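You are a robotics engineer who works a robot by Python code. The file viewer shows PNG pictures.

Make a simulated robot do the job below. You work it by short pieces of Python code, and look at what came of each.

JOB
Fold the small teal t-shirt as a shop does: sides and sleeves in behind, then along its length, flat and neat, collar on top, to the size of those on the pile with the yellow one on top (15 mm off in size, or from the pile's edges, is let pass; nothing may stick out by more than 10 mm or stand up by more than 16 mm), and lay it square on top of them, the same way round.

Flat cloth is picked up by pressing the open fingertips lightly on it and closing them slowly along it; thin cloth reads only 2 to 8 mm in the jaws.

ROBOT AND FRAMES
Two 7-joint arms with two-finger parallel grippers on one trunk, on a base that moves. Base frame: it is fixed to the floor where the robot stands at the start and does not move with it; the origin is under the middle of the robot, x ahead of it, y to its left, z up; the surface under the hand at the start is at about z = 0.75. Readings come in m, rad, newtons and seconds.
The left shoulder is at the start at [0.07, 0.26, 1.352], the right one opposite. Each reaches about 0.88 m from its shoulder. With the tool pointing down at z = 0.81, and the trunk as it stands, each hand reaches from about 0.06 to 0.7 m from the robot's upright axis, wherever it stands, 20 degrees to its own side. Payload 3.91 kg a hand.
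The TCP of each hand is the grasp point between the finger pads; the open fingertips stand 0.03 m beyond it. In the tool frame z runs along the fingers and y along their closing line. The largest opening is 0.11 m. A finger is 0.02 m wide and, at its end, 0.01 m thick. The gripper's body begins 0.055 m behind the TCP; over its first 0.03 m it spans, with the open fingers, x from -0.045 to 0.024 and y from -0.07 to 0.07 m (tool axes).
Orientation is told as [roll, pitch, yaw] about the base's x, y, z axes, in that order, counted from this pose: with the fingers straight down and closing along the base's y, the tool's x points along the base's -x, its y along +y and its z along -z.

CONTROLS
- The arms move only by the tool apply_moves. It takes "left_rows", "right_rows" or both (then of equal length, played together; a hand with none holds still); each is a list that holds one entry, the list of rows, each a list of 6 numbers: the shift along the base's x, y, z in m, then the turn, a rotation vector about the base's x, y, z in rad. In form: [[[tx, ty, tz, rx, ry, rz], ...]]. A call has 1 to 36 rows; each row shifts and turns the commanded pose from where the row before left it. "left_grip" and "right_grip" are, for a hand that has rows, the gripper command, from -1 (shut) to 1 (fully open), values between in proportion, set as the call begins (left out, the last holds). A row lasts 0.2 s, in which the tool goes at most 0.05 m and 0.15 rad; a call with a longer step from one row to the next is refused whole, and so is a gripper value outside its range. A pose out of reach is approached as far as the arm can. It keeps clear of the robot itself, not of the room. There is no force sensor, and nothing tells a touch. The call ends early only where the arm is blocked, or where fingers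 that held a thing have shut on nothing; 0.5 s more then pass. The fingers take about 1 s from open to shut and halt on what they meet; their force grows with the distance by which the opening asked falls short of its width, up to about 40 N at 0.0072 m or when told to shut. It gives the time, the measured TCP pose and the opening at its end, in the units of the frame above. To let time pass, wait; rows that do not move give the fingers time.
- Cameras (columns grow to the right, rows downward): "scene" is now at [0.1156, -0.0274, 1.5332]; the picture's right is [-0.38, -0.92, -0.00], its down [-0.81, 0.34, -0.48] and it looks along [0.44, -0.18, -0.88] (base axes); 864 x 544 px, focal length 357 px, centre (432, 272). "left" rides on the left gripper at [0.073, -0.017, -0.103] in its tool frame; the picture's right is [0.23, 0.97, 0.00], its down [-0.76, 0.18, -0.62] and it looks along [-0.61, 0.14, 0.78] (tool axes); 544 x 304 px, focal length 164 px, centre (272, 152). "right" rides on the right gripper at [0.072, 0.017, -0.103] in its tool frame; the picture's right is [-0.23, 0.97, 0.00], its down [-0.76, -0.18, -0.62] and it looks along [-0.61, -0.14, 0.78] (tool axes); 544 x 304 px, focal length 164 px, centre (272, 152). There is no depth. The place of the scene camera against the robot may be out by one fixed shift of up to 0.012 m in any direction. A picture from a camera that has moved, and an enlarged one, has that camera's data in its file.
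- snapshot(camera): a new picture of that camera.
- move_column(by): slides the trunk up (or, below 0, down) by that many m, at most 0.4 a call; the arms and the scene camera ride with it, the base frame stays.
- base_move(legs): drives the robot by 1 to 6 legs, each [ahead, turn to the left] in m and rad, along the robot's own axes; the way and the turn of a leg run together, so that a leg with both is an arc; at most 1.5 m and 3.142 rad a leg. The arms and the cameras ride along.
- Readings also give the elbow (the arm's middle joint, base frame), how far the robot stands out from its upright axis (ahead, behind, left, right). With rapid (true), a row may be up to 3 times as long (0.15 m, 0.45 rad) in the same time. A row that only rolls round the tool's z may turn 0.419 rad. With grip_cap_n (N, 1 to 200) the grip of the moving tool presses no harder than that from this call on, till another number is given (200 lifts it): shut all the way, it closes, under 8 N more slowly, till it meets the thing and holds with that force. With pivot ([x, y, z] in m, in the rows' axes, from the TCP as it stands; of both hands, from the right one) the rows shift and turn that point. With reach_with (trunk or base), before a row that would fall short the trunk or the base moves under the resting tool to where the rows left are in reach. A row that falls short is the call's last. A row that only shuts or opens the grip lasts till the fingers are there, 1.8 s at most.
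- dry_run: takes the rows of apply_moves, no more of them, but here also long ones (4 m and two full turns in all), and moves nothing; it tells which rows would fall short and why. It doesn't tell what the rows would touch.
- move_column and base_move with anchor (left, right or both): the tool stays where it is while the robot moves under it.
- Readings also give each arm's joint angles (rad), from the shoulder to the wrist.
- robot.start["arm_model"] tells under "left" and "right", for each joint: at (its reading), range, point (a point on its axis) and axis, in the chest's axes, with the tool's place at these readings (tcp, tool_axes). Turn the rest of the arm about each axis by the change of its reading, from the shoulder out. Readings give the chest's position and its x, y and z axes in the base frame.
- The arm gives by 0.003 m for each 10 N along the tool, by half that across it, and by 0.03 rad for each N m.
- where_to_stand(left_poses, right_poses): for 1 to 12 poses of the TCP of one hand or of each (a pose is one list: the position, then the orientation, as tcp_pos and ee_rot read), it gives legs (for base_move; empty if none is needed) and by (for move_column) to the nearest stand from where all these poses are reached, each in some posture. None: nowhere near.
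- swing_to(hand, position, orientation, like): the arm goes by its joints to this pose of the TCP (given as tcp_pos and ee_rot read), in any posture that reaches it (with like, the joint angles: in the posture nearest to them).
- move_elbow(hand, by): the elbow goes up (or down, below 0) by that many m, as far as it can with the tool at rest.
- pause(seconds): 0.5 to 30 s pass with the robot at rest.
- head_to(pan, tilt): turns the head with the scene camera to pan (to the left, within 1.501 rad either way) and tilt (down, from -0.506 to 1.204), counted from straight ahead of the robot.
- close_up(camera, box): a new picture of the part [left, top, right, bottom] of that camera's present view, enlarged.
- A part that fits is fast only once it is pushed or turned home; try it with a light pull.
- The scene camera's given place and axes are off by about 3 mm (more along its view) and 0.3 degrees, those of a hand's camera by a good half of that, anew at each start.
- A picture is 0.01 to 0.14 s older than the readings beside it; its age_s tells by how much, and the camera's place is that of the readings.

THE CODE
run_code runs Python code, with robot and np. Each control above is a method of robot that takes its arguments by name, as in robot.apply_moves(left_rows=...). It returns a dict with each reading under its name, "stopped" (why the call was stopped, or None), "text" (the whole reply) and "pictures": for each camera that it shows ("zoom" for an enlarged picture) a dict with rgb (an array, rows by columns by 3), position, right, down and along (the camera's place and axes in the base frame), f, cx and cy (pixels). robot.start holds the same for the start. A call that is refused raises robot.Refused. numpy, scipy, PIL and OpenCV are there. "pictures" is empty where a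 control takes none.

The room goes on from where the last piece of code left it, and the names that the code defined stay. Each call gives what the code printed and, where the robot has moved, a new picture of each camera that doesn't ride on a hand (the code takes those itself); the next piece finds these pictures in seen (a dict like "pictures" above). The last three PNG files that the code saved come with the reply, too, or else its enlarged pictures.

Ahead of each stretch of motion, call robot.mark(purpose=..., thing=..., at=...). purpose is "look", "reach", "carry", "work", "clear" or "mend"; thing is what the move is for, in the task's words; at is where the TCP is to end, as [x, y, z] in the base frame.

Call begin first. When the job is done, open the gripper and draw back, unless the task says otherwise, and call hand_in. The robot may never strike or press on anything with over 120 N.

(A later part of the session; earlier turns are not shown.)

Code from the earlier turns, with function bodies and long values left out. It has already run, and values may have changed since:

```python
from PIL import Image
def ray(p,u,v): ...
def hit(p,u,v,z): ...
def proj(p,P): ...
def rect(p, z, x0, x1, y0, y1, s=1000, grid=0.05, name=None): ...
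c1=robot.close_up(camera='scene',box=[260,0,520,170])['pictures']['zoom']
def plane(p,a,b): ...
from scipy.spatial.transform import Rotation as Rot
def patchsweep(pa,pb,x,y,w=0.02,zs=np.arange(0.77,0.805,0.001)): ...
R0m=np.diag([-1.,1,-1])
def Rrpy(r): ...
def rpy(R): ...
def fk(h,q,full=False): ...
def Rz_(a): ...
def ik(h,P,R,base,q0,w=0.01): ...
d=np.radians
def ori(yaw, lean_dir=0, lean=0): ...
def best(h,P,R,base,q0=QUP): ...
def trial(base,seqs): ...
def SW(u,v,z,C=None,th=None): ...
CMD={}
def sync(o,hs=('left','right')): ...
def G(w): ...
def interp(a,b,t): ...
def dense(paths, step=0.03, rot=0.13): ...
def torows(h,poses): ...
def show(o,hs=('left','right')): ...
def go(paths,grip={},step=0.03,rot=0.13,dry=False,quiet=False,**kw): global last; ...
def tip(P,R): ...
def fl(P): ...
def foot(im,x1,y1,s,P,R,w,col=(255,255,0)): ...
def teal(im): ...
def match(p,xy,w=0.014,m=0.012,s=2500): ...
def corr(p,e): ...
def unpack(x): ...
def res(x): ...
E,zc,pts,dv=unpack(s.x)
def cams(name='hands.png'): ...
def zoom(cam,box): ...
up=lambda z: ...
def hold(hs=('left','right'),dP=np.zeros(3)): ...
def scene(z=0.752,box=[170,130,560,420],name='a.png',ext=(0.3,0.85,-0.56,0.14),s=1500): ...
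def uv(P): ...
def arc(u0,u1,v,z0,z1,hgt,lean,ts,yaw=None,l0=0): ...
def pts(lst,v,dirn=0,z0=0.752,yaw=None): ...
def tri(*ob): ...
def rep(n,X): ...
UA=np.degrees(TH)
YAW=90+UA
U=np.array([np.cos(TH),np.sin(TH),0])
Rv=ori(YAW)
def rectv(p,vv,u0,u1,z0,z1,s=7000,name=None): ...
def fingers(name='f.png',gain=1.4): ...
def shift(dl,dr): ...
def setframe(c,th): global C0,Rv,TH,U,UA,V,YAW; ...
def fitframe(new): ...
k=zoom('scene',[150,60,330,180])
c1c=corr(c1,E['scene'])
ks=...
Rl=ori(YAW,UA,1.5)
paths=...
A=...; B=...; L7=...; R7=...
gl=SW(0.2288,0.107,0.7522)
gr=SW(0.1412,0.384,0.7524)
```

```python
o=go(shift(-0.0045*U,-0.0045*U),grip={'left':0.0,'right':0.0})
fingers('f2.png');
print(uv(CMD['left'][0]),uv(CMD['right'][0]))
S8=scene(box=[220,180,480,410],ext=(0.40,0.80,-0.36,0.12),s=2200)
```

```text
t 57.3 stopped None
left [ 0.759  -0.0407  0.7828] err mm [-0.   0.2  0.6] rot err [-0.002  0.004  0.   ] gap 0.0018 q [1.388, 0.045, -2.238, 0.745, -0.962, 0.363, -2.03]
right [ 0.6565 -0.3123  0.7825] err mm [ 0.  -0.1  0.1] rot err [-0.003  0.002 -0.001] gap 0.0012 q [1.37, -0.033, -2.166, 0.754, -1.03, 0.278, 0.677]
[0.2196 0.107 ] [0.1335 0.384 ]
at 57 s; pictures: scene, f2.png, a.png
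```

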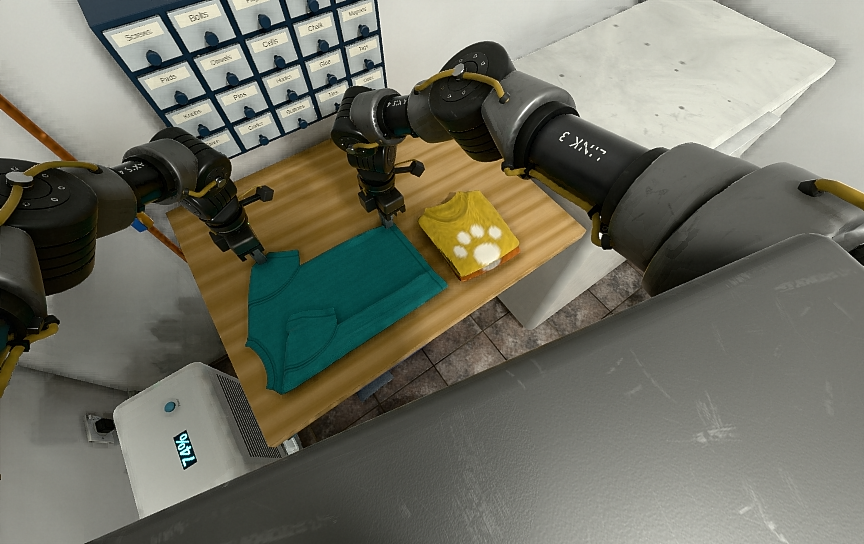

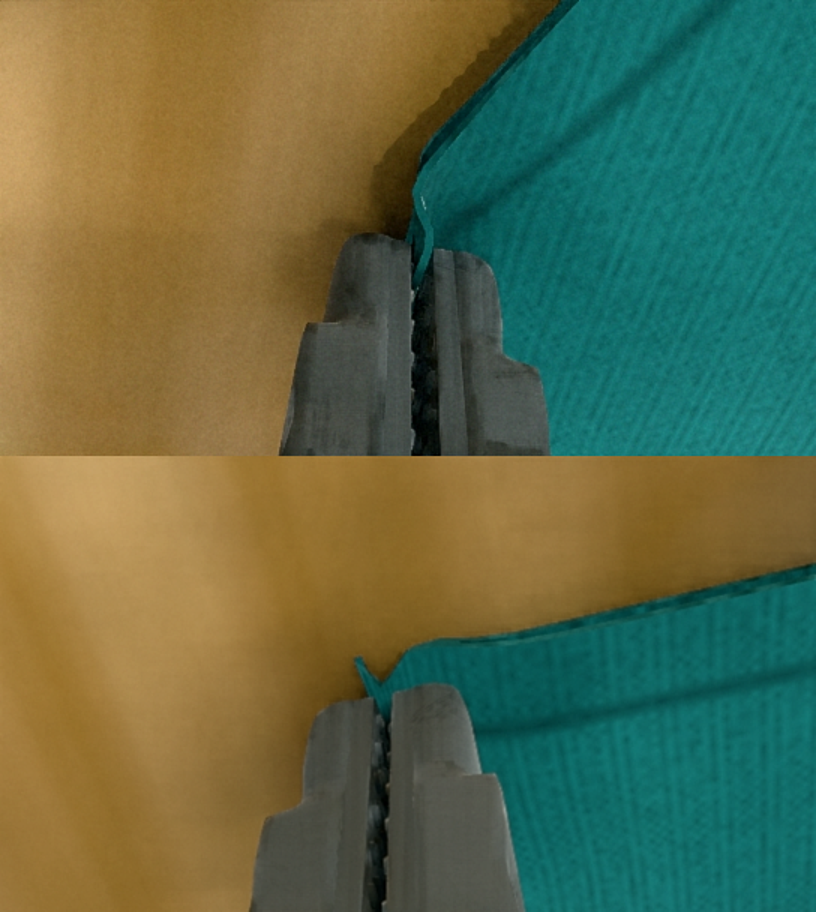

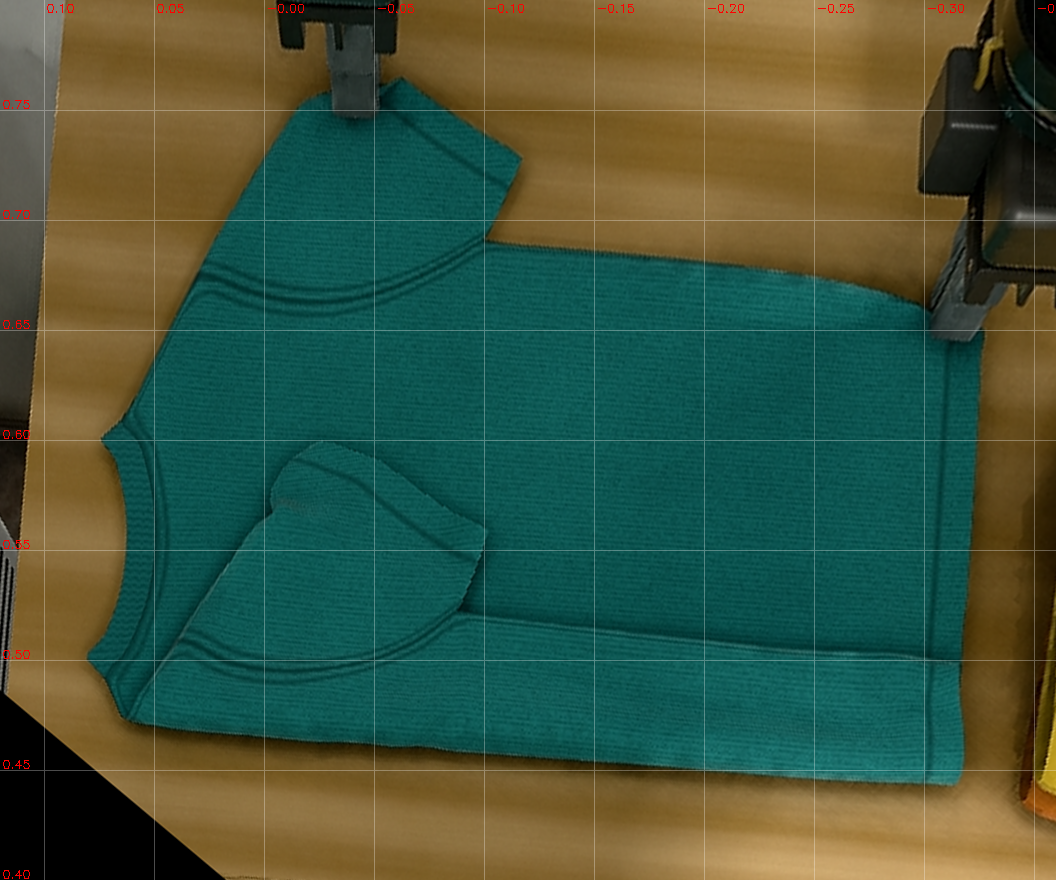

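```python
setframe((0.5505,0.078),d(-4.1))
print(uv(CMD['left'][0]),uv(CMD['right'][0]))
vl=uv(CMD['left'][0])[1];vr=uv(CMD['right'][0])[1]
pl=pts([(0.2135,0.012,-1),(0.205,0.036,0),(0.185,0.065,0),(0.158,0.089,0),(0.128,0.101,2),(0.102,0.102,6),(0.078,0.095,13),(0.055,0.082,20),(0.034,0.066,26),(0.014,0.051,30),(-0.003,0.039,32),(-0.017,0.030,32),(-0.028,0.024,32),(-0.035,0.022,32)],vl-0.002,180)
pr=pts([(0.1325,0.007,-1),(0.129,0.015,0),(0.123,0.024,0),(0.114,0.032,0),(0.104,0.038,2),(0.093,0.040,6),(0.083,0.040,13),(0.073,0.037,20),(0.064,0.032,26),(0.056,0.027,31),(0.050,0.022,35),(0.046,0.018,35),(0.0445,0.016,35),(0.044,0.015,35)],vr,180)
r=go({'left':pl,'right':pr},dry=True,step=0.05)
if 'every row' in r['text']:
    robot.mark(purpose='work',thing='teal t-shirt, fold far side in',at=fl(pl[-1][0]))
    o=go({'left':pl,'right':pr},step=0.05)
    S5=scene(box=[220,200,480,410],ext=(0.38,0.72,-0.36,0.12),s=2200)
    L8,R8=cams()
```

```text
[0.2165 0.1036] [0.1336 0.3816]
14 rows; every row is in reach
t 60.6 stopped None
left [ 0.4924 -0.019   0.799 ] err mm [-0.1  0.7 -0.4] rot err [ 0.002  0.001 -0.001] gap 0.0017 q [1.396, -0.295, -2.501, 2.082, -1.464, -0.799, -0.258]
right [ 0.5494 -0.3046  0.791 ] err mm [-0.5 -0.1 -0.6] rot err [ 0.002 -0.    -0.   ] gap 0.001 q [1.314, 0.438, -2.14, 1.862, -0.546, -0.929, 0.859]
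at 61 s; pictures: scene, a.png, hands.png
```

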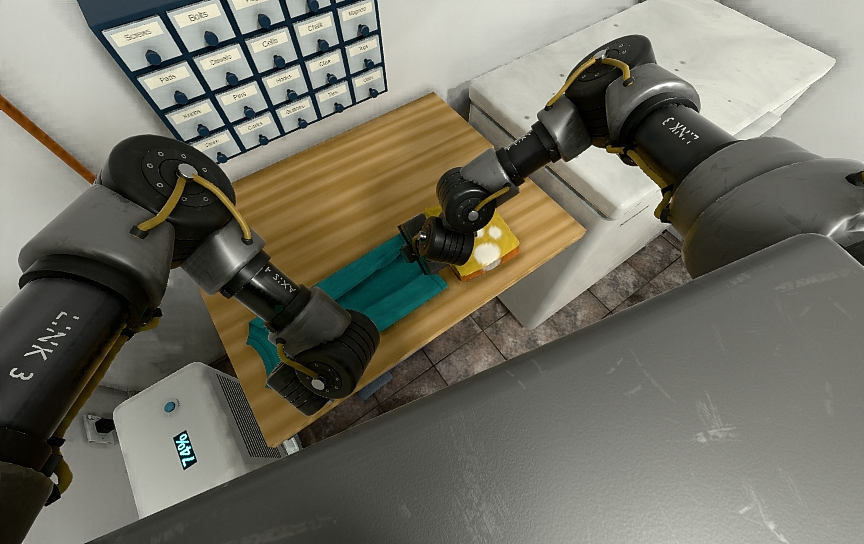

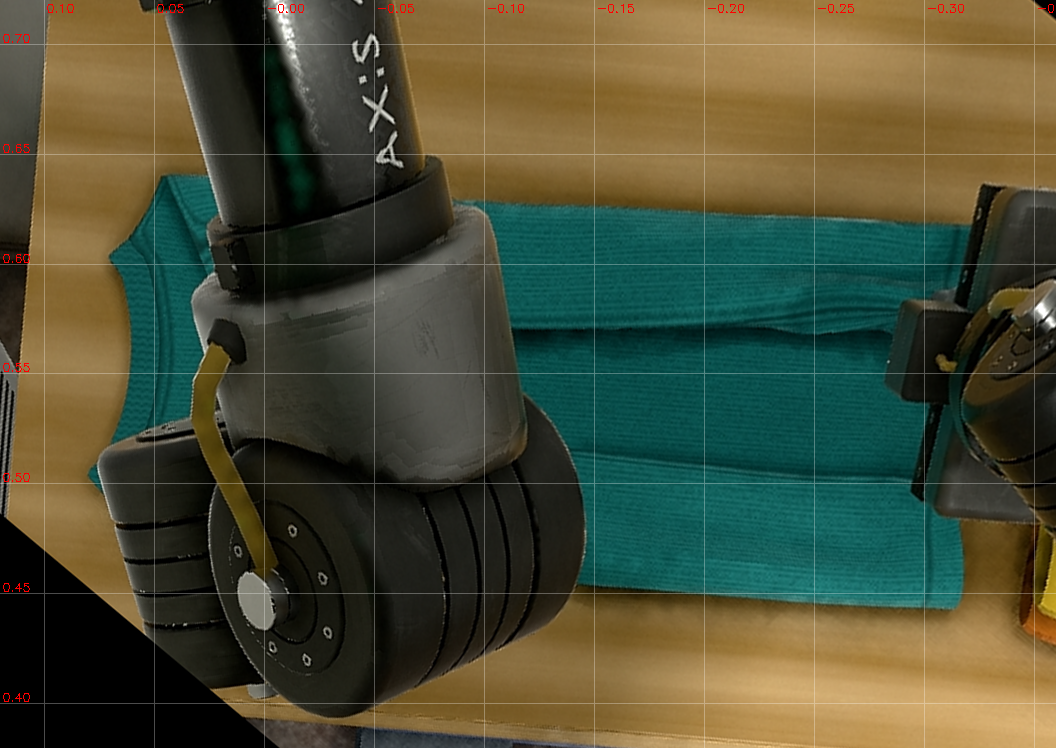

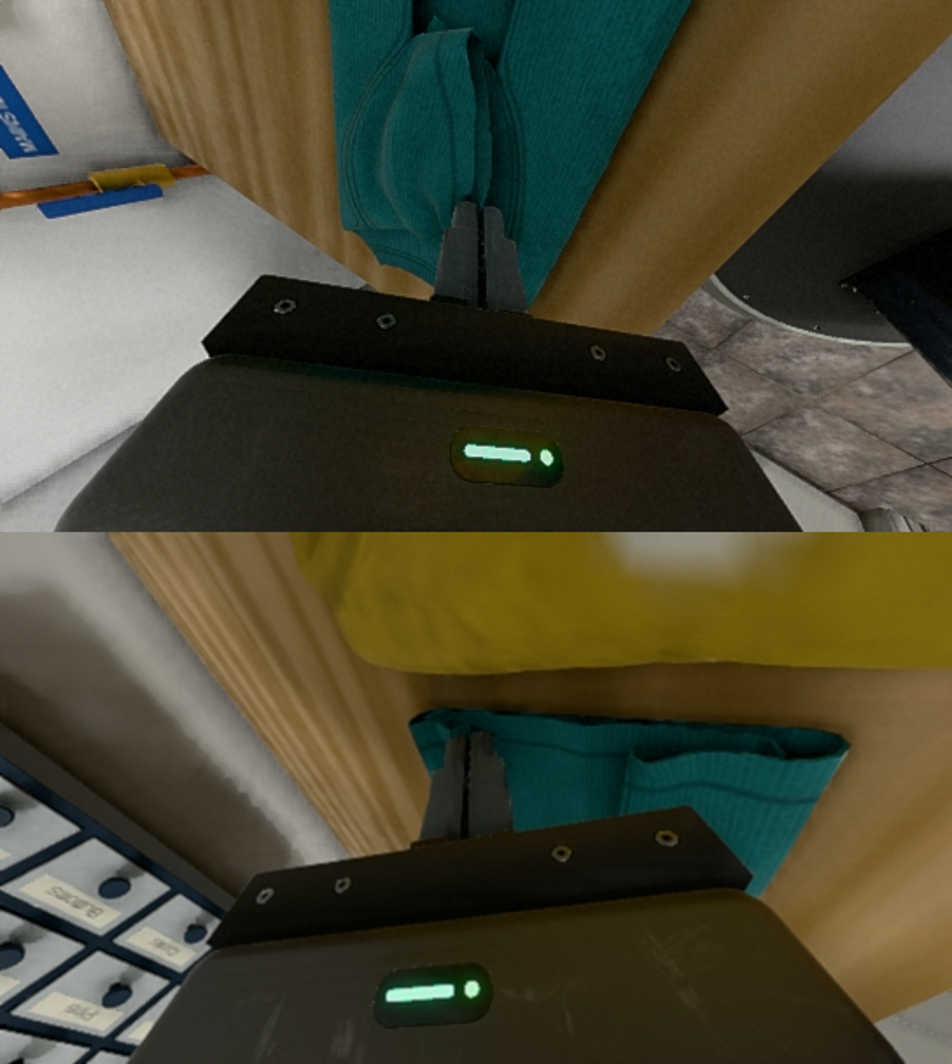

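```python
pl=pts([(-0.041,0.022,30),(-0.047,0.021,28)],vl-0.002,180)
pr=pts([(0.038,0.015,36),(0.032,0.015,37)],vr,180)
o=go({'left':pl,'right':pr})
S5=scene(z=0.757,box=[220,200,480,410],ext=(0.38,0.72,-0.36,0.12),s=2200)
b=zoom('left',[170,0,370,150]);a=zoom('right',[220,70,500,180])
Image.fromarray(np.clip(np.vstack([a['rgb'],b['rgb']])*1.5,0,255).astype(np.uint8)).resize((952,1064),Image.BICUBIC).save('b.png')
rectv(a,0.400,-0.095,0.095,0.742,0.785,6000,'c.png');
```

```text
t 61.6 stopped None
left [ 0.482  -0.0182  0.7989] err mm [-0.3  0.8 -0.6] rot err [-0.002 -0.003 -0.   ] gap 0.0017 q [1.407, -0.257, -2.459, 2.107, -1.414, -0.784, -0.33]
right [ 0.5365 -0.304   0.7899] err mm [-0.6 -0.4 -1.1] rot err [-0.002  0.004  0.002] gap 0.001 q [1.297, 0.457, -2.166, 1.906, -0.473, -1.002, 0.812]
at 62 s; pictures: scene, a.png, b.png, c.png
```

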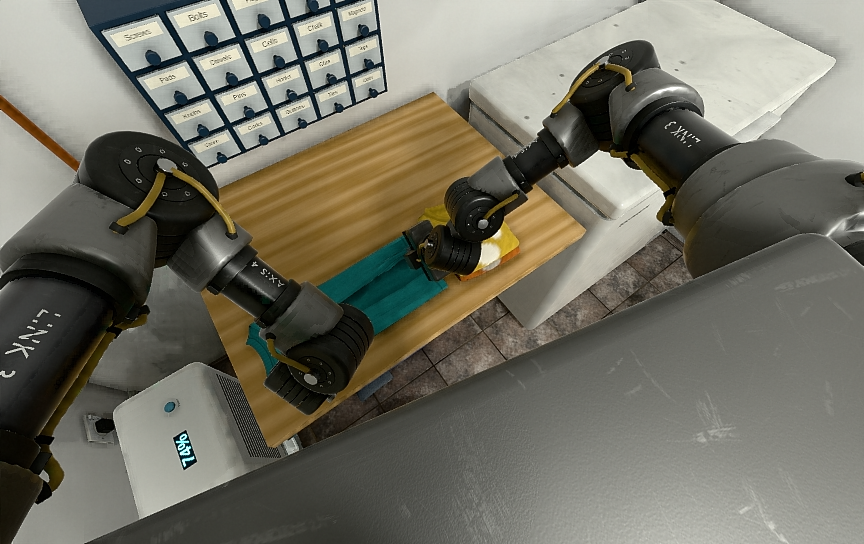

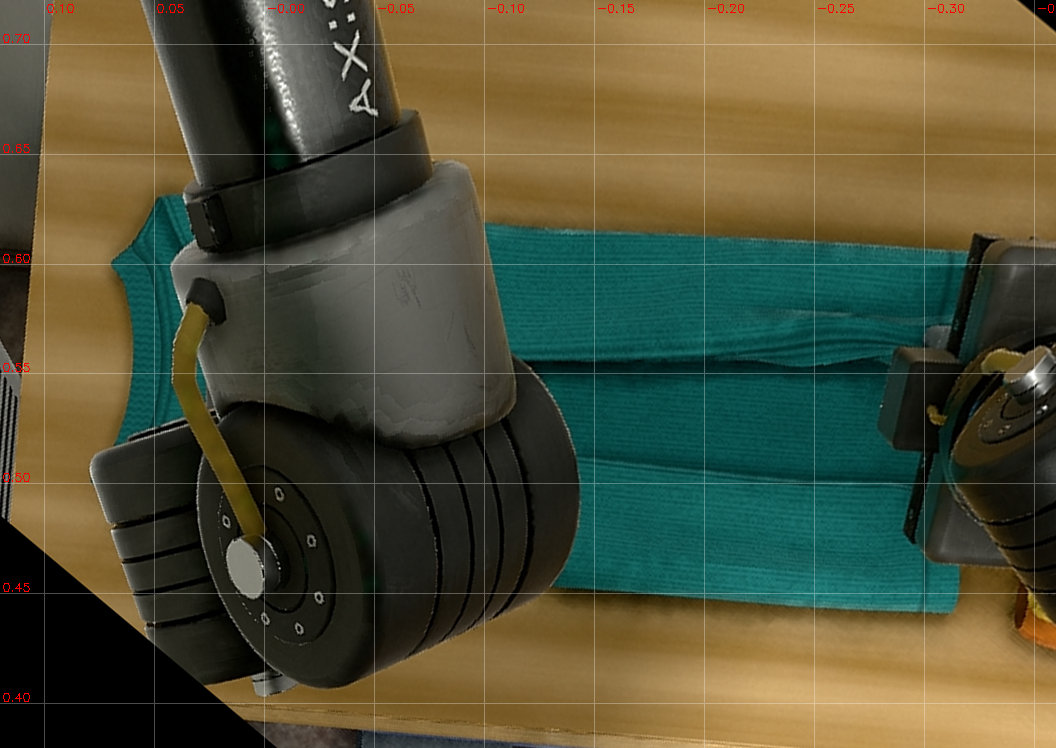

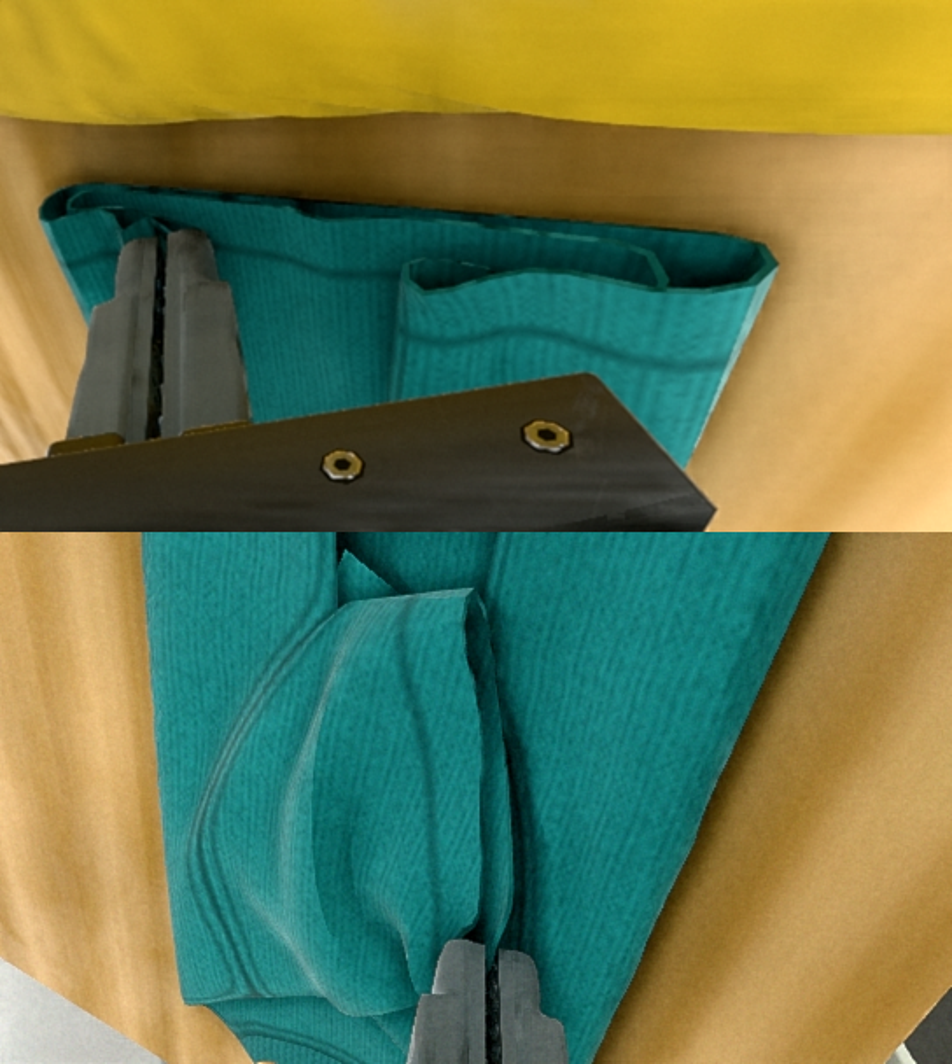

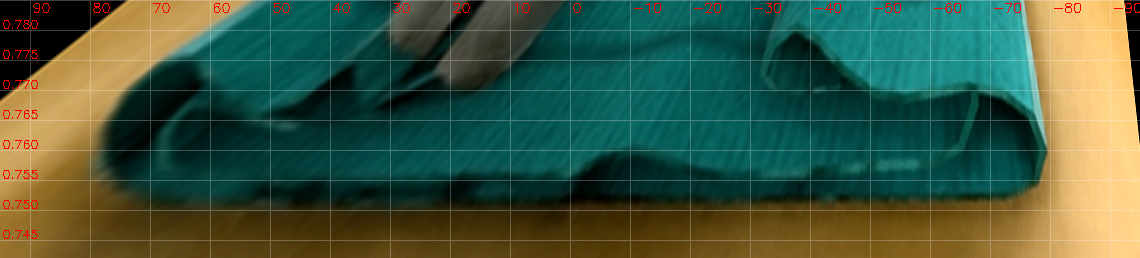

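```python
pl=pts([(-0.047,0.024,28),(-0.050,0.027,27),(-0.062,0.036,22),(-0.074,0.055,14),(-0.07,0.085,6)],vl-0.002,180)
pr=pts([(0.033,0.018,37),(0.031,0.022,36),(0.020,0.034,30),(0.002,0.052,22),(-0.02,0.070,14)],vr,180)
r=go({'left':pl,'right':pr},dry=True,step=0.05,rot=0.145)
robot.mark(purpose='clear',thing='teal t-shirt, far side',at=fl(pl[-1][0]))
o=go({'left':pl,'right':pr},grip={'left':0.026,'right':0.026},step=0.05,rot=0.145)
S5=scene(z=0.757,box=[220,200,480,410],ext=(0.38,0.72,-0.36,0.12),s=2200)
b=zoom('left',[120,20,340,170]);a=zoom('right',[170,60,400,180])
Image.fromarray(np.clip(np.vstack([a['rgb'],b['rgb']])*1.5,0,255).astype(np.uint8)).resize((952,1064),Image.BICUBIC).save('b.png')
rectv(a,0.400,-0.095,0.095,0.742,0.795,6000,'c.png');
```

```text
5 rows; every row is in reach
t 63.2 stopped None
left [ 0.4704 -0.0175  0.8659] err mm [ 0.1  0.6 -0.9] rot err [ 0.002  0.006 -0.002] gap 0.0257 q [1.597, 0.075, -2.159, 2.227, -1.145, -0.396, -0.824]
right [ 0.4956 -0.3012  0.8503] err mm [-0.4 -0.5 -0.8] rot err [ 0.002 -0.002  0.002] gap 0.0261 q [1.48, 0.412, -2.011, 2.011, -1.098, -0.511, 1.302]
at 63 s; pictures: scene, a.png, b.png, c.png
```

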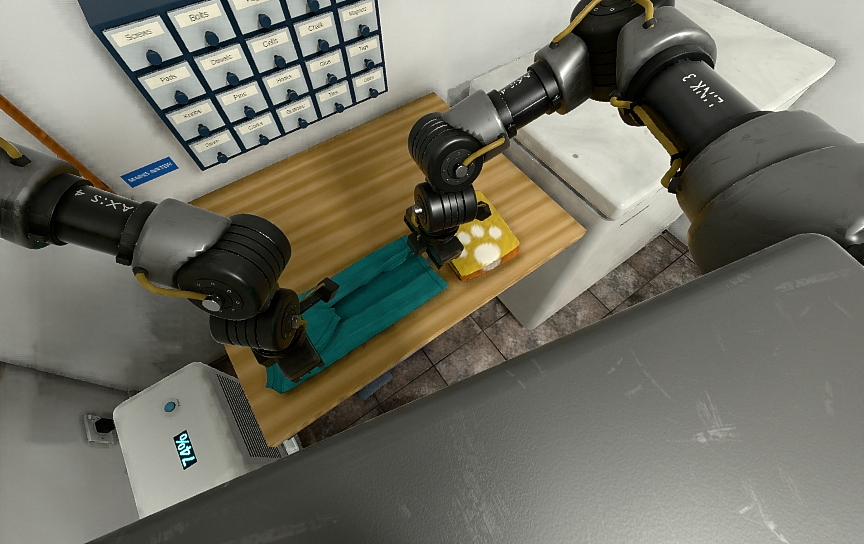

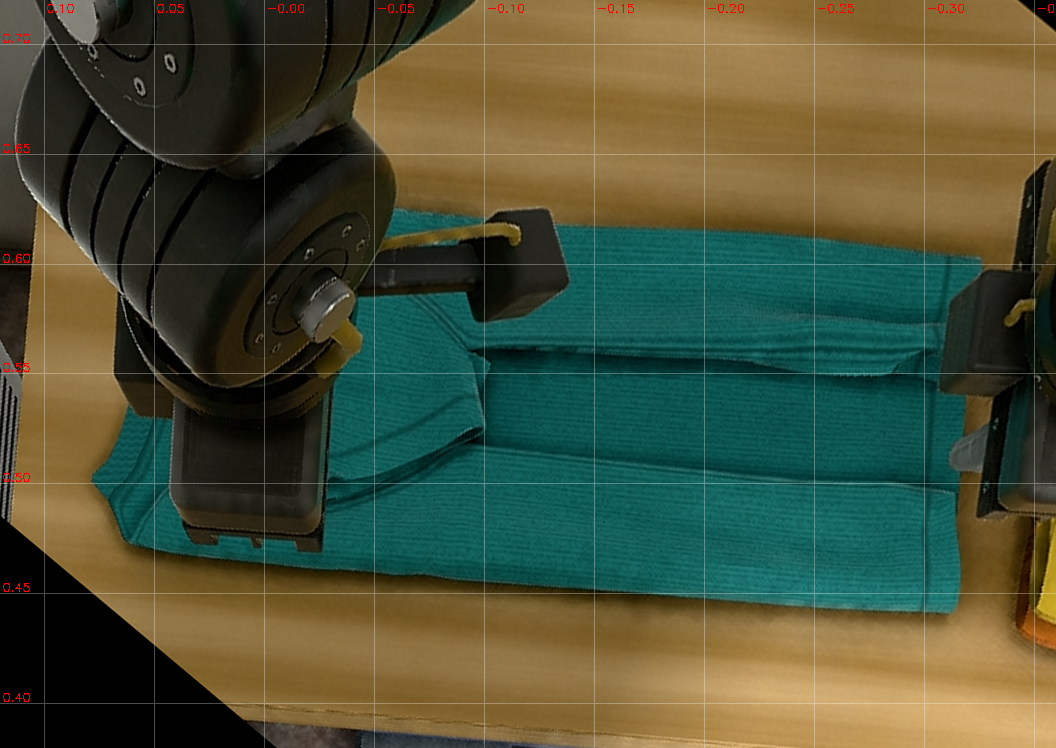

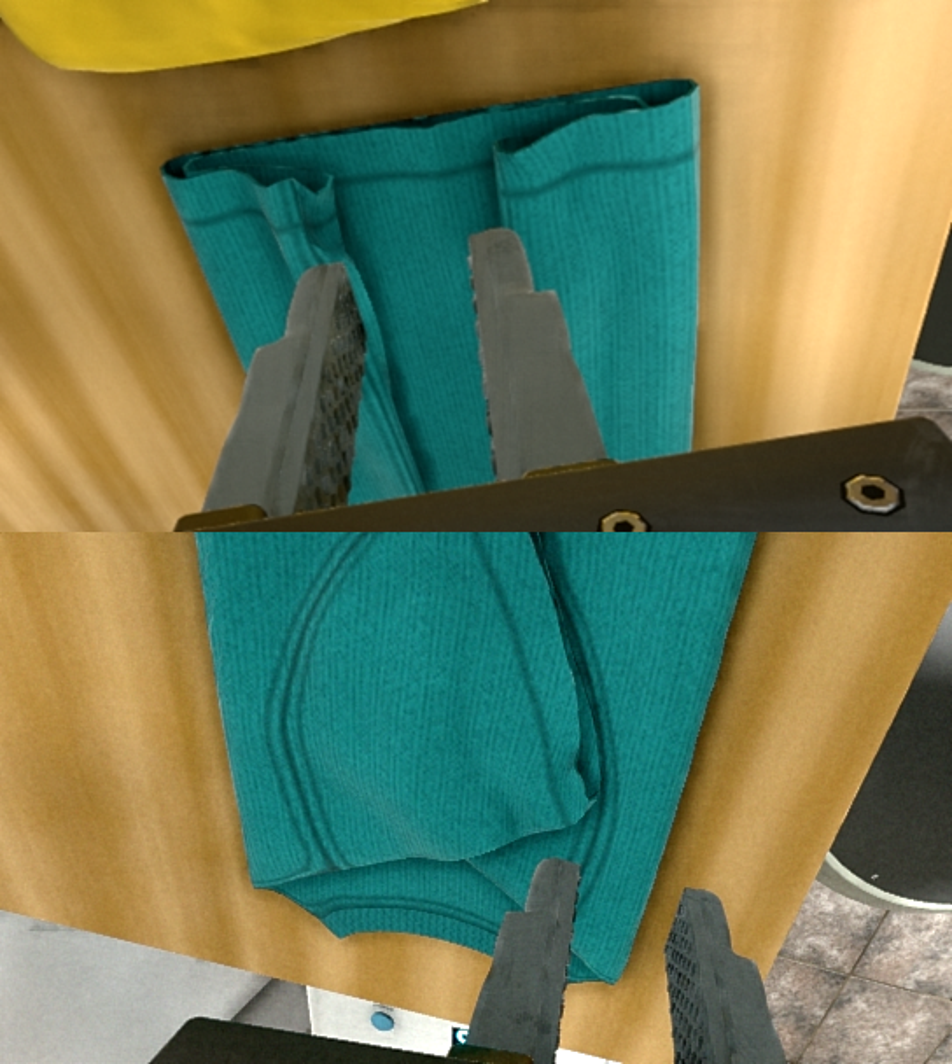

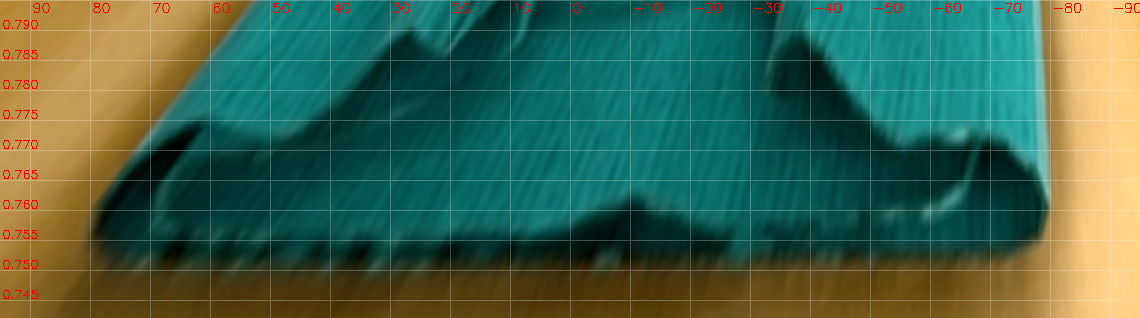

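```python
setframe((0.552,0.074),d(-4.5))
def ori2(az,lv,lu,yaw0=180):
    # az: azimuth (deg) of the U axis; lv: body leans toward +V; lu: body leans toward +U
    return Rz_(d(az))@Rot.from_euler('x',d(lv)).as_matrix()@Rot.from_euler('y',d(lu)).as_matrix()@Rz_(d(yaw0))@R0m
def pair(c,az,lv,half=0.061,ap=8):
    u=np.array([np.cos(d(az)),np.sin(d(az)),0]);c=np.asarray(c,float)
    return {'left':tip(c+half*u,ori2(az,lv,ap)),'right':tip(c-half*u,ori2(az,lv,-ap))}
print(ori2(0,10,0)[:,2],ori2(0,0,10)[:,2])
PAZ=-8.3;PU=np.array([np.cos(d(PAZ)),np.sin(d(PAZ)),0]);PN=np.array([0.416,-0.419,0])
K={'A':pair(SW(0,0.388,0.752),UA,6),'B':pair(SW(0,0.2,0.91),UA,0),'B2':pair(SW(0,0.12,0.85),UA,-15),'C':pair(SW(0,0.035,0.775),UA,-25),'C2':pair(SW(0,0.025,0.755),UA,-12),
 'D':pair(SW(0,0.17,0.97),UA,0),'DE':pair([0.48,-0.28,1.0],UA+45,0),'E':pair(PN+up(0.98),PAZ+90,0),'F':pair(PN+0.165*PU+up(0.81),PAZ+90,30),'G':pair(PN+0.21*PU+up(0.83),PAZ+90,25)}
Q0={'left':np.array([1.4,0.2,-2.1,1.5,-1.0,0,0.3]),'right':np.array([1.4,0.2,-2.1,1.5,-1.0,0,-0.5])}
def chk(k,base,v=False):
    s=''
    for h in ('left','right'):
        q0=Q0[h].copy()
        if k in('E','F','G','DE'): q0[6]=1.7 if h=='left' else -2.0
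        q,ep,er,m=best(h,*K[k][h],base,q0)
        s+=(' %s %s'%(h[0],q.round(2)) if v else '')+(' [%4.2f]'%m if ep<0.001 else ' [X%3.0f]'%(ep*1000))
    return s
for hd in (-0.9,-0.75,-0.6,-0.45,-0.3,-0.1,0.1,0.25):
    print(hd,' |'.join(k+chk(k,(0.106,-0.016,hd,1.254)) for k in ('A','B','B2','C','C2','D','DE')))
```

```text
[ 0.          0.17364818 -0.98480775] [-0.17364818  0.         -0.98480775]
-0.9 A [0.44] [0.25] |B [0.34] [X 26] |B2 [0.26] [X 48] |C [0.45] [X 85] |C2 [0.45] [X 69] |D [0.22] [X 38] |DE [0.32] [0.32]
-0.75 A [0.39] [0.42] |B [0.42] [X  8] |B2 [0.36] [X 52] |C [0.45] [X 72] |C2 [0.45] [X 56] |D [0.36] [X 19] |DE [0.45] [0.45]
-0.6 A [0.05] [0.46] |B [0.44] [0.03] |B2 [0.47] [X 38] |C [0.45] [X 57] |C2 [0.45] [X 41] |D [0.42] [0.01] |DE [0.45] [0.44]
-0.45 A [X 19] [0.45] |B [0.45] [0.14] |B2 [0.54] [X 25] |C [0.45] [X 40] |C2 [0.45] [X 25] |D [0.44] [0.09] |DE [0.42] [0.28]
-0.3 A [X 36] [0.45] |B [0.42] [0.26] |B2 [0.54] [X 12] |C [0.45] [X 44] |C2 [0.45] [X 25] |D [0.45] [0.21] |DE [0.23] [0.13]
-0.1 A [X 67] [0.44] |B [0.13] [0.28] |B2 [0.53] [0.01] |C [0.45] [X 29] |C2 [0.45] [X 10] |D [0.23] [0.28] |DE [X  3] [X  9]
0.1 A [X100] [0.31] |B [X 17] [0.10] |B2 [0.27] [0.15] |C [0.45] [X 11] |C2 [0.40] [0.01] |D [X  6] [0.09] |DE [X 35] [X 34]
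0.25 A [X127] [0.24] |B [X 40] [X  6] |B2 [0.03] [0.27] |C [0.28] [0.01] |C2 [0.14] [0.15] |D [X 29] [X  6] |DE [X 62] [X 51]
at 63 s; pictures: none, as the robot has not moved
```

```python
for b in [(0.106,-0.016,-0.8),(0.106,-0.016,-0.65),(0.16,-0.07,-0.75),(0.16,-0.07,-0.6),(0.17,-0.12,-0.7),(0.17,-0.12,-0.55),(0.16,-0.2,-0.55),(0.16,-0.2,-0.4),(0.15,-0.3,-0.3)]:
    for z in (1.254,1.18):
        print(b,z,' |'.join(k+chk(k,b+(z,)) for k in ('DE','E','F','G')))
```

```text
(0.106, -0.016, -0.8) 1.254 DE [0.42] [0.43] |E [0.42] [0.45] |F [0.31] [X 69] |G [0.16] [X 76]
(0.106, -0.016, -0.8) 1.18 DE [0.42] [0.45] |E [0.44] [0.44] |F [0.45] [X 61] |G [0.33] [X 68]
(0.106, -0.016, -0.65) 1.254 DE [0.45] [0.45] |E [0.26] [0.44] |F [X  6] [X 53] |G [X 11] [X 58]
(0.106, -0.016, -0.65) 1.18 DE [0.45] [0.45] |E [0.28] [0.42] |F [0.07] [X 46] |G [X  4] [X 52]
(0.16, -0.07, -0.75) 1.254 DE [0.19] [0.35] |E [0.31] [0.45] |F [0.51] [X 37] |G [0.50] [X 42]
(0.16, -0.07, -0.75) 1.18 DE [0.19] [0.36] |E [0.28] [0.45] |F [0.45] [X 31] |G [0.45] [X 36]
(0.16, -0.07, -0.6) 1.254 DE [0.34] [0.21] |E [0.21] [0.37] |F [0.30] [X 23] |G [0.27] [X 27]
(0.16, -0.07, -0.6) 1.18 DE [0.34] [0.21] |E [0.25] [0.36] |F [0.38] [X 18] |G [0.35] [X 23]
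(0.17, -0.12, -0.7) 1.254 DE [0.06] [0.27] |E [0.20] [0.36] |F [0.51] [X 24] |G [0.48] [X 28]
(0.17, -0.12, -0.7) 1.18 DE [0.07] [0.27] |E [0.18] [0.34] |F [0.45] [X 18] |G [0.45] [X 22]
(0.17, -0.12, -0.55) 1.254 DE [0.21] [0.13] |E [0.22] [0.20] |F [0.41] [X 10] |G [0.40] [X 14]
(0.17, -0.12, -0.55) 1.18 DE [0.21] [0.14] |E [0.27] [0.19] |F [0.45] [X  5] |G [0.45] [X 10]
(0.16, -0.2, -0.55) 1.254 DE [0.01] [0.24] |E [0.15] [0.16] |F [0.49] [X  6] |G [0.47] [X 10]
(0.16, -0.2, -0.55) 1.18 DE [0.01] [0.24] |E [0.14] [0.14] |F [0.45] [0.01] |G [0.45] [X  5]
(0.16, -0.2, -0.4) 1.254 DE [0.15] [0.11] |E [0.24] [0.01] |F [0.40] [0.19] |G [0.39] [0.11]
(0.16, -0.2, -0.4) 1.18 DE [0.15] [0.11] |E [0.27] [0.01] |F [0.45] [0.23] |G [0.43] [0.18]
(0.15, -0.3, -0.3) 1.254 DE [0.05] [0.12] |E [0.04] [X  4] |F [0.45] [0.34] |G [0.45] [0.32]
(0.15, -0.3, -0.3) 1.18 DE [0.05] [0.20] |E [0.03] [X  6] |F [0.45] [0.36] |G [0.45] [0.34]
at 63 s; pictures: none, as the robot has not moved
```

```python
def pair(c,az,lv,half=0.061,apl=4,apr=4,ry=0):
    u=np.array([np.cos(d(az)),np.sin(d(az)),0]);c=np.asarray(c,float)
    return {'left':tip(c+half*u,ori2(az,lv,apl)),'right':tip(c-half*u,ori2(az,lv,-apr,ry))}
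def chk2(pp,base,j7,v=False):
    s=''
    for h,j in zip(('left','right'),j7):
        q0=Q0[h].copy();q0[6]=j
        q,ep,er,m=best(h,*pp[h],base,q0)
        s+=(' %s'%(q.round(2)) if v else '')+('[%4.2f]'%m if ep<0.001 else '[X%3.0f]'%(ep*1000))
    return s
for ry,ap,j in ((0,4,2.6),(180,8,-0.4)):
  print('right yaw',ry)
  for cz in (1.254,1.31):
    for hd in (-0.7,-0.55,-0.4,-0.25,-0.1,0.05):
        b=(0.106,-0.016,hd,cz);f=lambda v,z,lv:chk2(pair(SW(0,v,z),UA,lv,0.061,ap,ap,ry),b,(0.2,j))
        print(cz,hd,'A',f(0.388,0.752,6),'top',f(0.39,0.97,0),'mid',f(0.27,0.89,-5),'C10',f(0.125,0.76,-15),'C14',f(0.165,0.76,-15),'C18',f(0.205,0.76,-15))
```

```text
right yaw 0
1.254 -0.7 A [0.30][0.43] top [0.43][0.23] mid [0.45][0.04] C10 [0.45][X 22] C14 [0.45][X 28] C18 [0.46][X 20]
1.254 -0.55 A [X  2][0.47] top [0.26][0.10] mid [0.45][X  3] C10 [0.45][X 27] C14 [0.47][X 18] C18 [0.49][X  9]
1.254 -0.4 A [X 24][0.45] top [0.01][0.01] mid [0.45][X 14] C10 [0.46][X 16] C14 [0.48][X  7] C18 [0.49][X  6]
1.254 -0.25 A [X 40][0.39] top [X 23][X  9] mid [0.25][X 24] C10 [0.47][X 15] C14 [0.48][X 18] C18 [0.50][X 18]
1.254 -0.1 A [X 63][0.34] top [X 47][X 13] mid [0.02][X 33] C10 [0.48][X 29] C14 [0.44][X 29] C18 [0.34][X 29]
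1.254 0.05 A [X 87][0.33] top [X 74][X 17] mid [X 21][X 40] C10 [0.33][X 39] C14 [0.22][X 39] C18 [0.09][X 37]
1.31 -0.7 A [0.19][0.42] top [0.43][0.28] mid [0.46][0.04] C10 [0.45][X 22] C14 [0.45][X  7] C18 [0.45][0.05]
1.31 -0.55 A [X 10][0.45] top [0.25][0.15] mid [0.45][0.01] C10 [0.45][X  4] C14 [0.48][0.08] C18 [0.45][X  5]
1.31 -0.4 A [X 21][0.45] top [X  2][0.02] mid [0.44][X  7] C10 [0.45][X 12] C14 [0.45][X  4] C18 [0.45][0.05]
1.31 -0.25 A [X 47][0.45] top [X 24][X  5] mid [0.23][X 17] C10 [0.45][X  2] C14 [0.46][X  4] C18 [0.47][X  5]
1.31 -0.1 A [X 71][0.45] top [X 48][X 10] mid [0.01][X 25] C10 [0.46][X 15] C14 [0.41][X 17] C18 [0.29][X 17]
1.31 0.05 A [X 97][0.45] top [X 75][X 12] mid [X 23][X 32] C10 [0.28][X 27] C14 [0.15][X 27] C18 [X  1][X 26]
right yaw 180
1.254 -0.7 A [0.29][0.45] top [0.43][0.40] mid [0.45][0.03] C10 [0.45][X 15] C14 [0.45][0.01] C18 [0.48][X 17]
1.254 -0.55 A [X  4][0.45] top [0.26][0.45] mid [0.45][0.15] C10 [0.45][X 24] C14 [0.47][X 16] C18 [0.50][X  7]
1.254 -0.4 A [X 26][0.45] top [X  2][0.31] mid [0.45][0.26] C10 [0.47][X 15] C14 [0.49][X  6] C18 [0.50][0.01]
1.254 -0.25 A [X 43][0.45] top [X 25][0.16] mid [0.23][0.36] C10 [0.47][X  4] C14 [0.48][0.01] C18 [0.49][0.09]
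1.254 -0.1 A [X 67][0.44] top [X 49][0.01] mid [X  1][0.22] C10 [0.46][0.02] C14 [0.41][0.11] C18 [0.30][0.20]
1.254 0.05 A [X 92][0.34] top [X 76][X 19] mid [X 24][0.08] C10 [0.28][0.14] C14 [0.17][0.22] C18 [0.03][0.23]
1.31 -0.7 A [0.16][0.45] top [0.44][0.39] mid [0.47][0.03] C10 [0.45][X 15] C14 [0.45][0.01] C18 [0.47][0.09]
1.31 -0.55 A [X 13][0.45] top [0.25][0.45] mid [0.45][0.15] C10 [0.46][0.02] C14 [0.49][0.12] C18 [0.45][X  3]
1.31 -0.4 A [X 25][0.45] top [X  4][0.36] mid [0.44][0.27] C10 [0.45][X 11] C14 [0.45][X  3] C18 [0.46][0.01]
1.31 -0.25 A [X 51][0.45] top [X 26][0.22] mid [0.21][0.36] C10 [0.45][X  2] C14 [0.46][0.03] C18 [0.45][0.12]
1.31 -0.1 A [X 75][0.45] top [X 51][0.07] mid [X  4][0.33] C10 [0.45][0.05] C14 [0.36][0.14] C18 [0.23][0.20]
1.31 0.05 A [X100][0.45] top [X 77][X  9] mid [X 27][0.20] C10 [0.21][0.17] C14 [0.07][0.21] C18 [X  7][0.22]
at 63 s; pictures: none, as the robot has not moved
```

```python
robot.mark(purpose='reach',thing='teal t-shirt, hem',at=fl(SW(0,0.387,0.785)))
o=robot.base_move(legs=[[0.0,-0.38]]);sync(o);last=o
print(o['stopped'],o['chest position'],o['robot x, y, heading'],o['left_tcp_pos'],o['right_tcp_pos'],o['left_ee_rot'],o['right_ee_rot'])
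def pr2(v,z,lv,half=0.061,ap=8,uc=0.0): return pair(SW(uc,v,z),UA,lv,half,ap,ap,180)
def P2(lst): return {h:[x[h] for x in lst] for h in ('left','right')}
end=pr2(0.387,0.797,6)
mid={'left':tip(SW(0.085,0.335,0.825),ori2(UA,3,6,160)),'right':tip(SW(-0.085,0.41,0.822),ori2(UA,4,-9,160))}
paths=P2([mid,end])
r=go(paths,dry=True,step=0.04,rot=0.145)
S9=scene(z=0.757,box=[230,230,520,520],ext=(0.38,0.72,-0.40,0.12),s=2000)
```

```text
None [0.1058, -0.0168, 1.251] [0.1087, -0.0151, -0.679] [0.444, -0.1516, 0.8662] [0.3629, -0.4246, 0.8499] [-0.101, -0.004, 1.122] [-0.244, 0.0, 1.117]
15 rows; every row is in reach
at 65 s; pictures: scene, a.png
```

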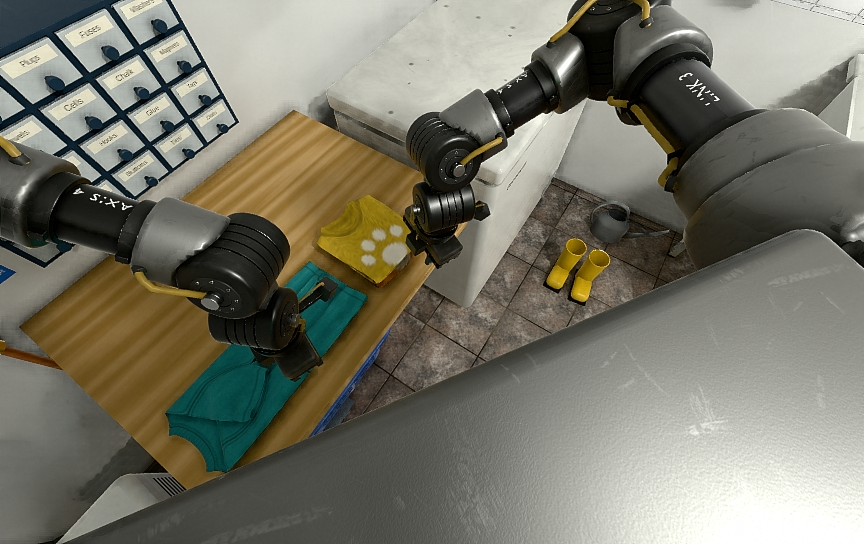

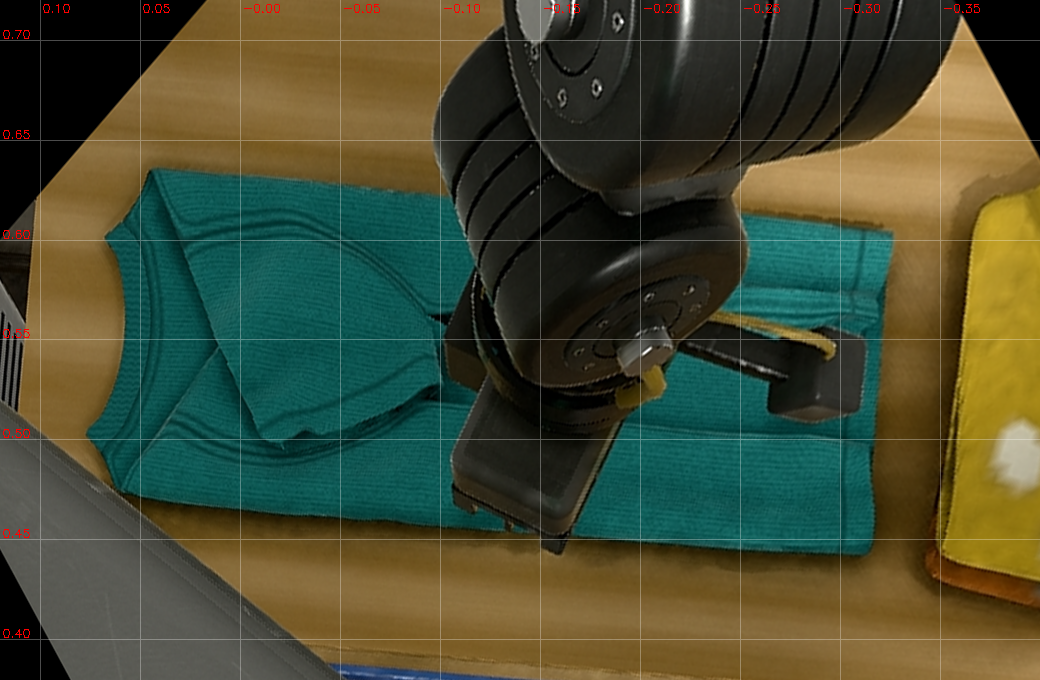

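```python
end=pr2(0.387,0.795,6,half=0.068)
o=go(P2([mid,end]),step=0.04,rot=0.145)
L9,R9=cams()
c=zoom('scene',[250,150,430,340]);Image.fromarray(c['rgb']).save('c.png')
A=rect(L9,0.752,0.42,0.64,-0.38,-0.26,3500,0.02);B=rect(R9,0.752,0.42,0.64,-0.38,-0.26,3500,0.02)
for im in (A,B):
    for sg in (1,-1): foot(im,0.64,-0.26,3500,SW(sg*0.061,0.387,0.75),ori(UA),0.026)
Image.fromarray(np.hstack([A,B])).save('a.png')
```

```text
t 68.6 stopped None
left [ 0.593  -0.3194  0.8235] err mm [-0.3  1.2 -1. ] rot err [ 0.008 -0.003  0.003] gap 0.0257 q [1.407, -0.089, -2.025, 0.799, -1.253, 0.312, -0.021]
right [ 0.4497 -0.3086  0.8242] err mm [ 0.3  0.6 -0.3] rot err [ 0.    -0.002  0.005] gap 0.0261 q [1.51, 0.051, -2.131, 1.702, -0.852, -0.195, -0.565]
at 69 s; pictures: scene, hands.png, c.png, a.png
```

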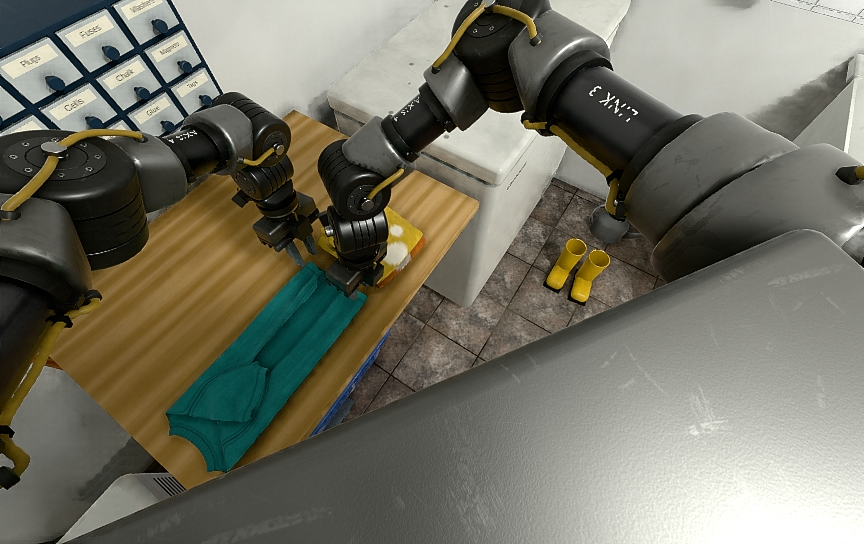

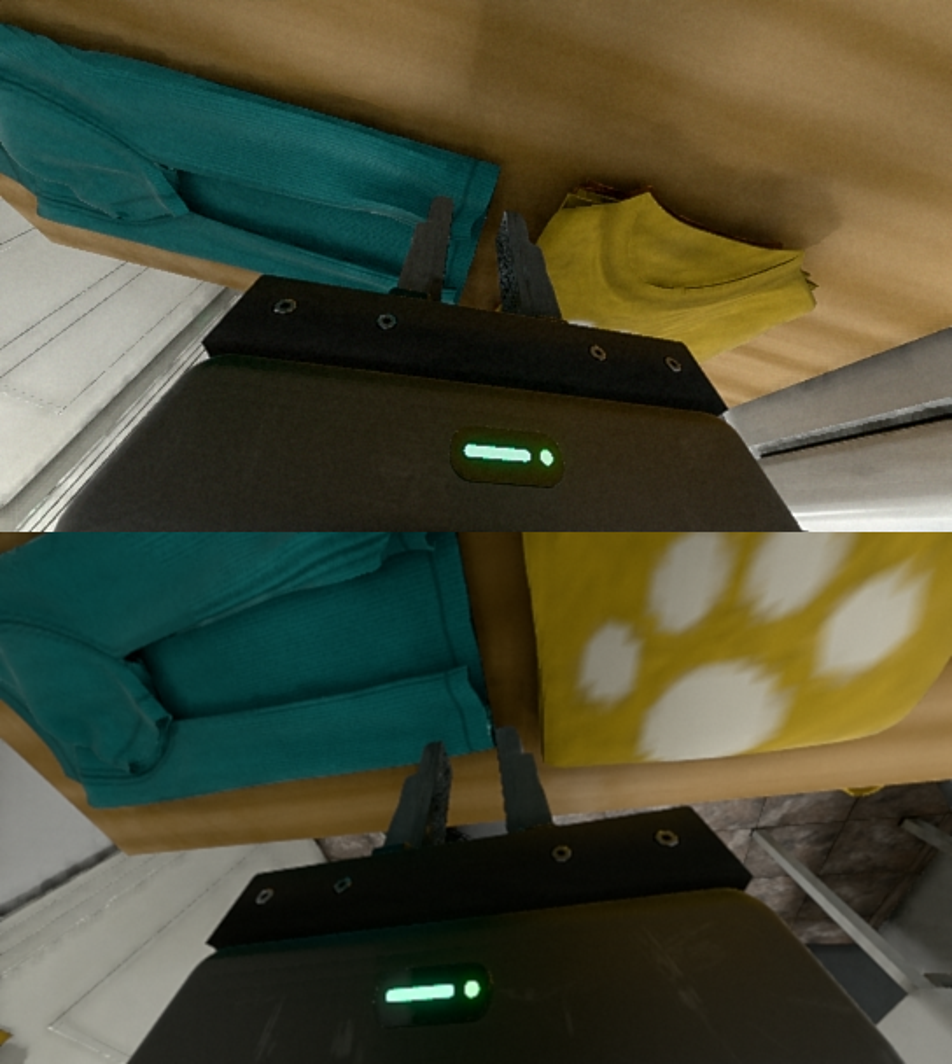

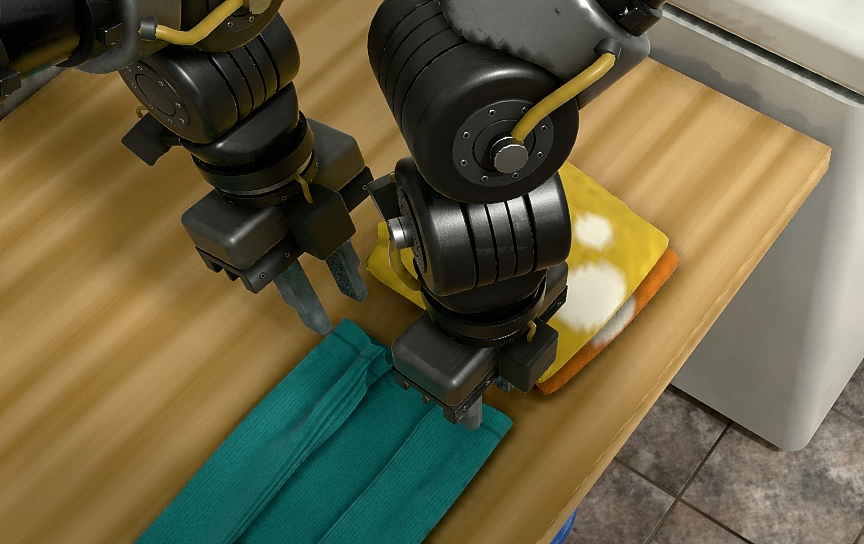

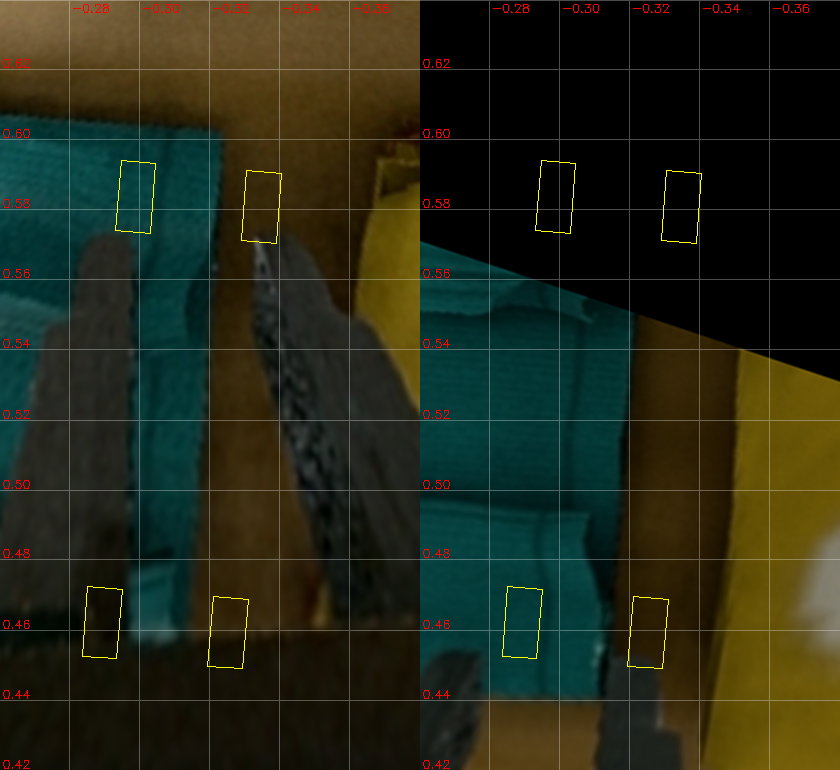

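```python
HALF=0.0625
lst=[pr2(0.385,0.775,6,0.064),pr2(0.3835,0.761,6,HALF),pr2(0.383,0.7565,6,HALF),pr2(0.383,0.7542,6,HALF)]
r=go(P2(lst),dry=True)
o=go(P2(lst))
fingers();
```

```text
4 rows; every row is in reach
t 69.8 stopped None
left [ 0.5885 -0.3152  0.7837] err mm [ 0.3  0.9 -0. ] rot err [ 0.006 -0.005  0.001] gap 0.0257 q [1.332, -0.122, -2.072, 0.707, -1.197, 0.314, -0.054]
right [ 0.455  -0.305   0.7845] err mm [-0.2  0.7  0.8] rot err [ 0.002 -0.004  0.003] gap 0.0261 q [1.426, 0.023, -2.162, 1.592, -0.806, -0.211, -0.634]
at 70 s; pictures: scene, f.png
```

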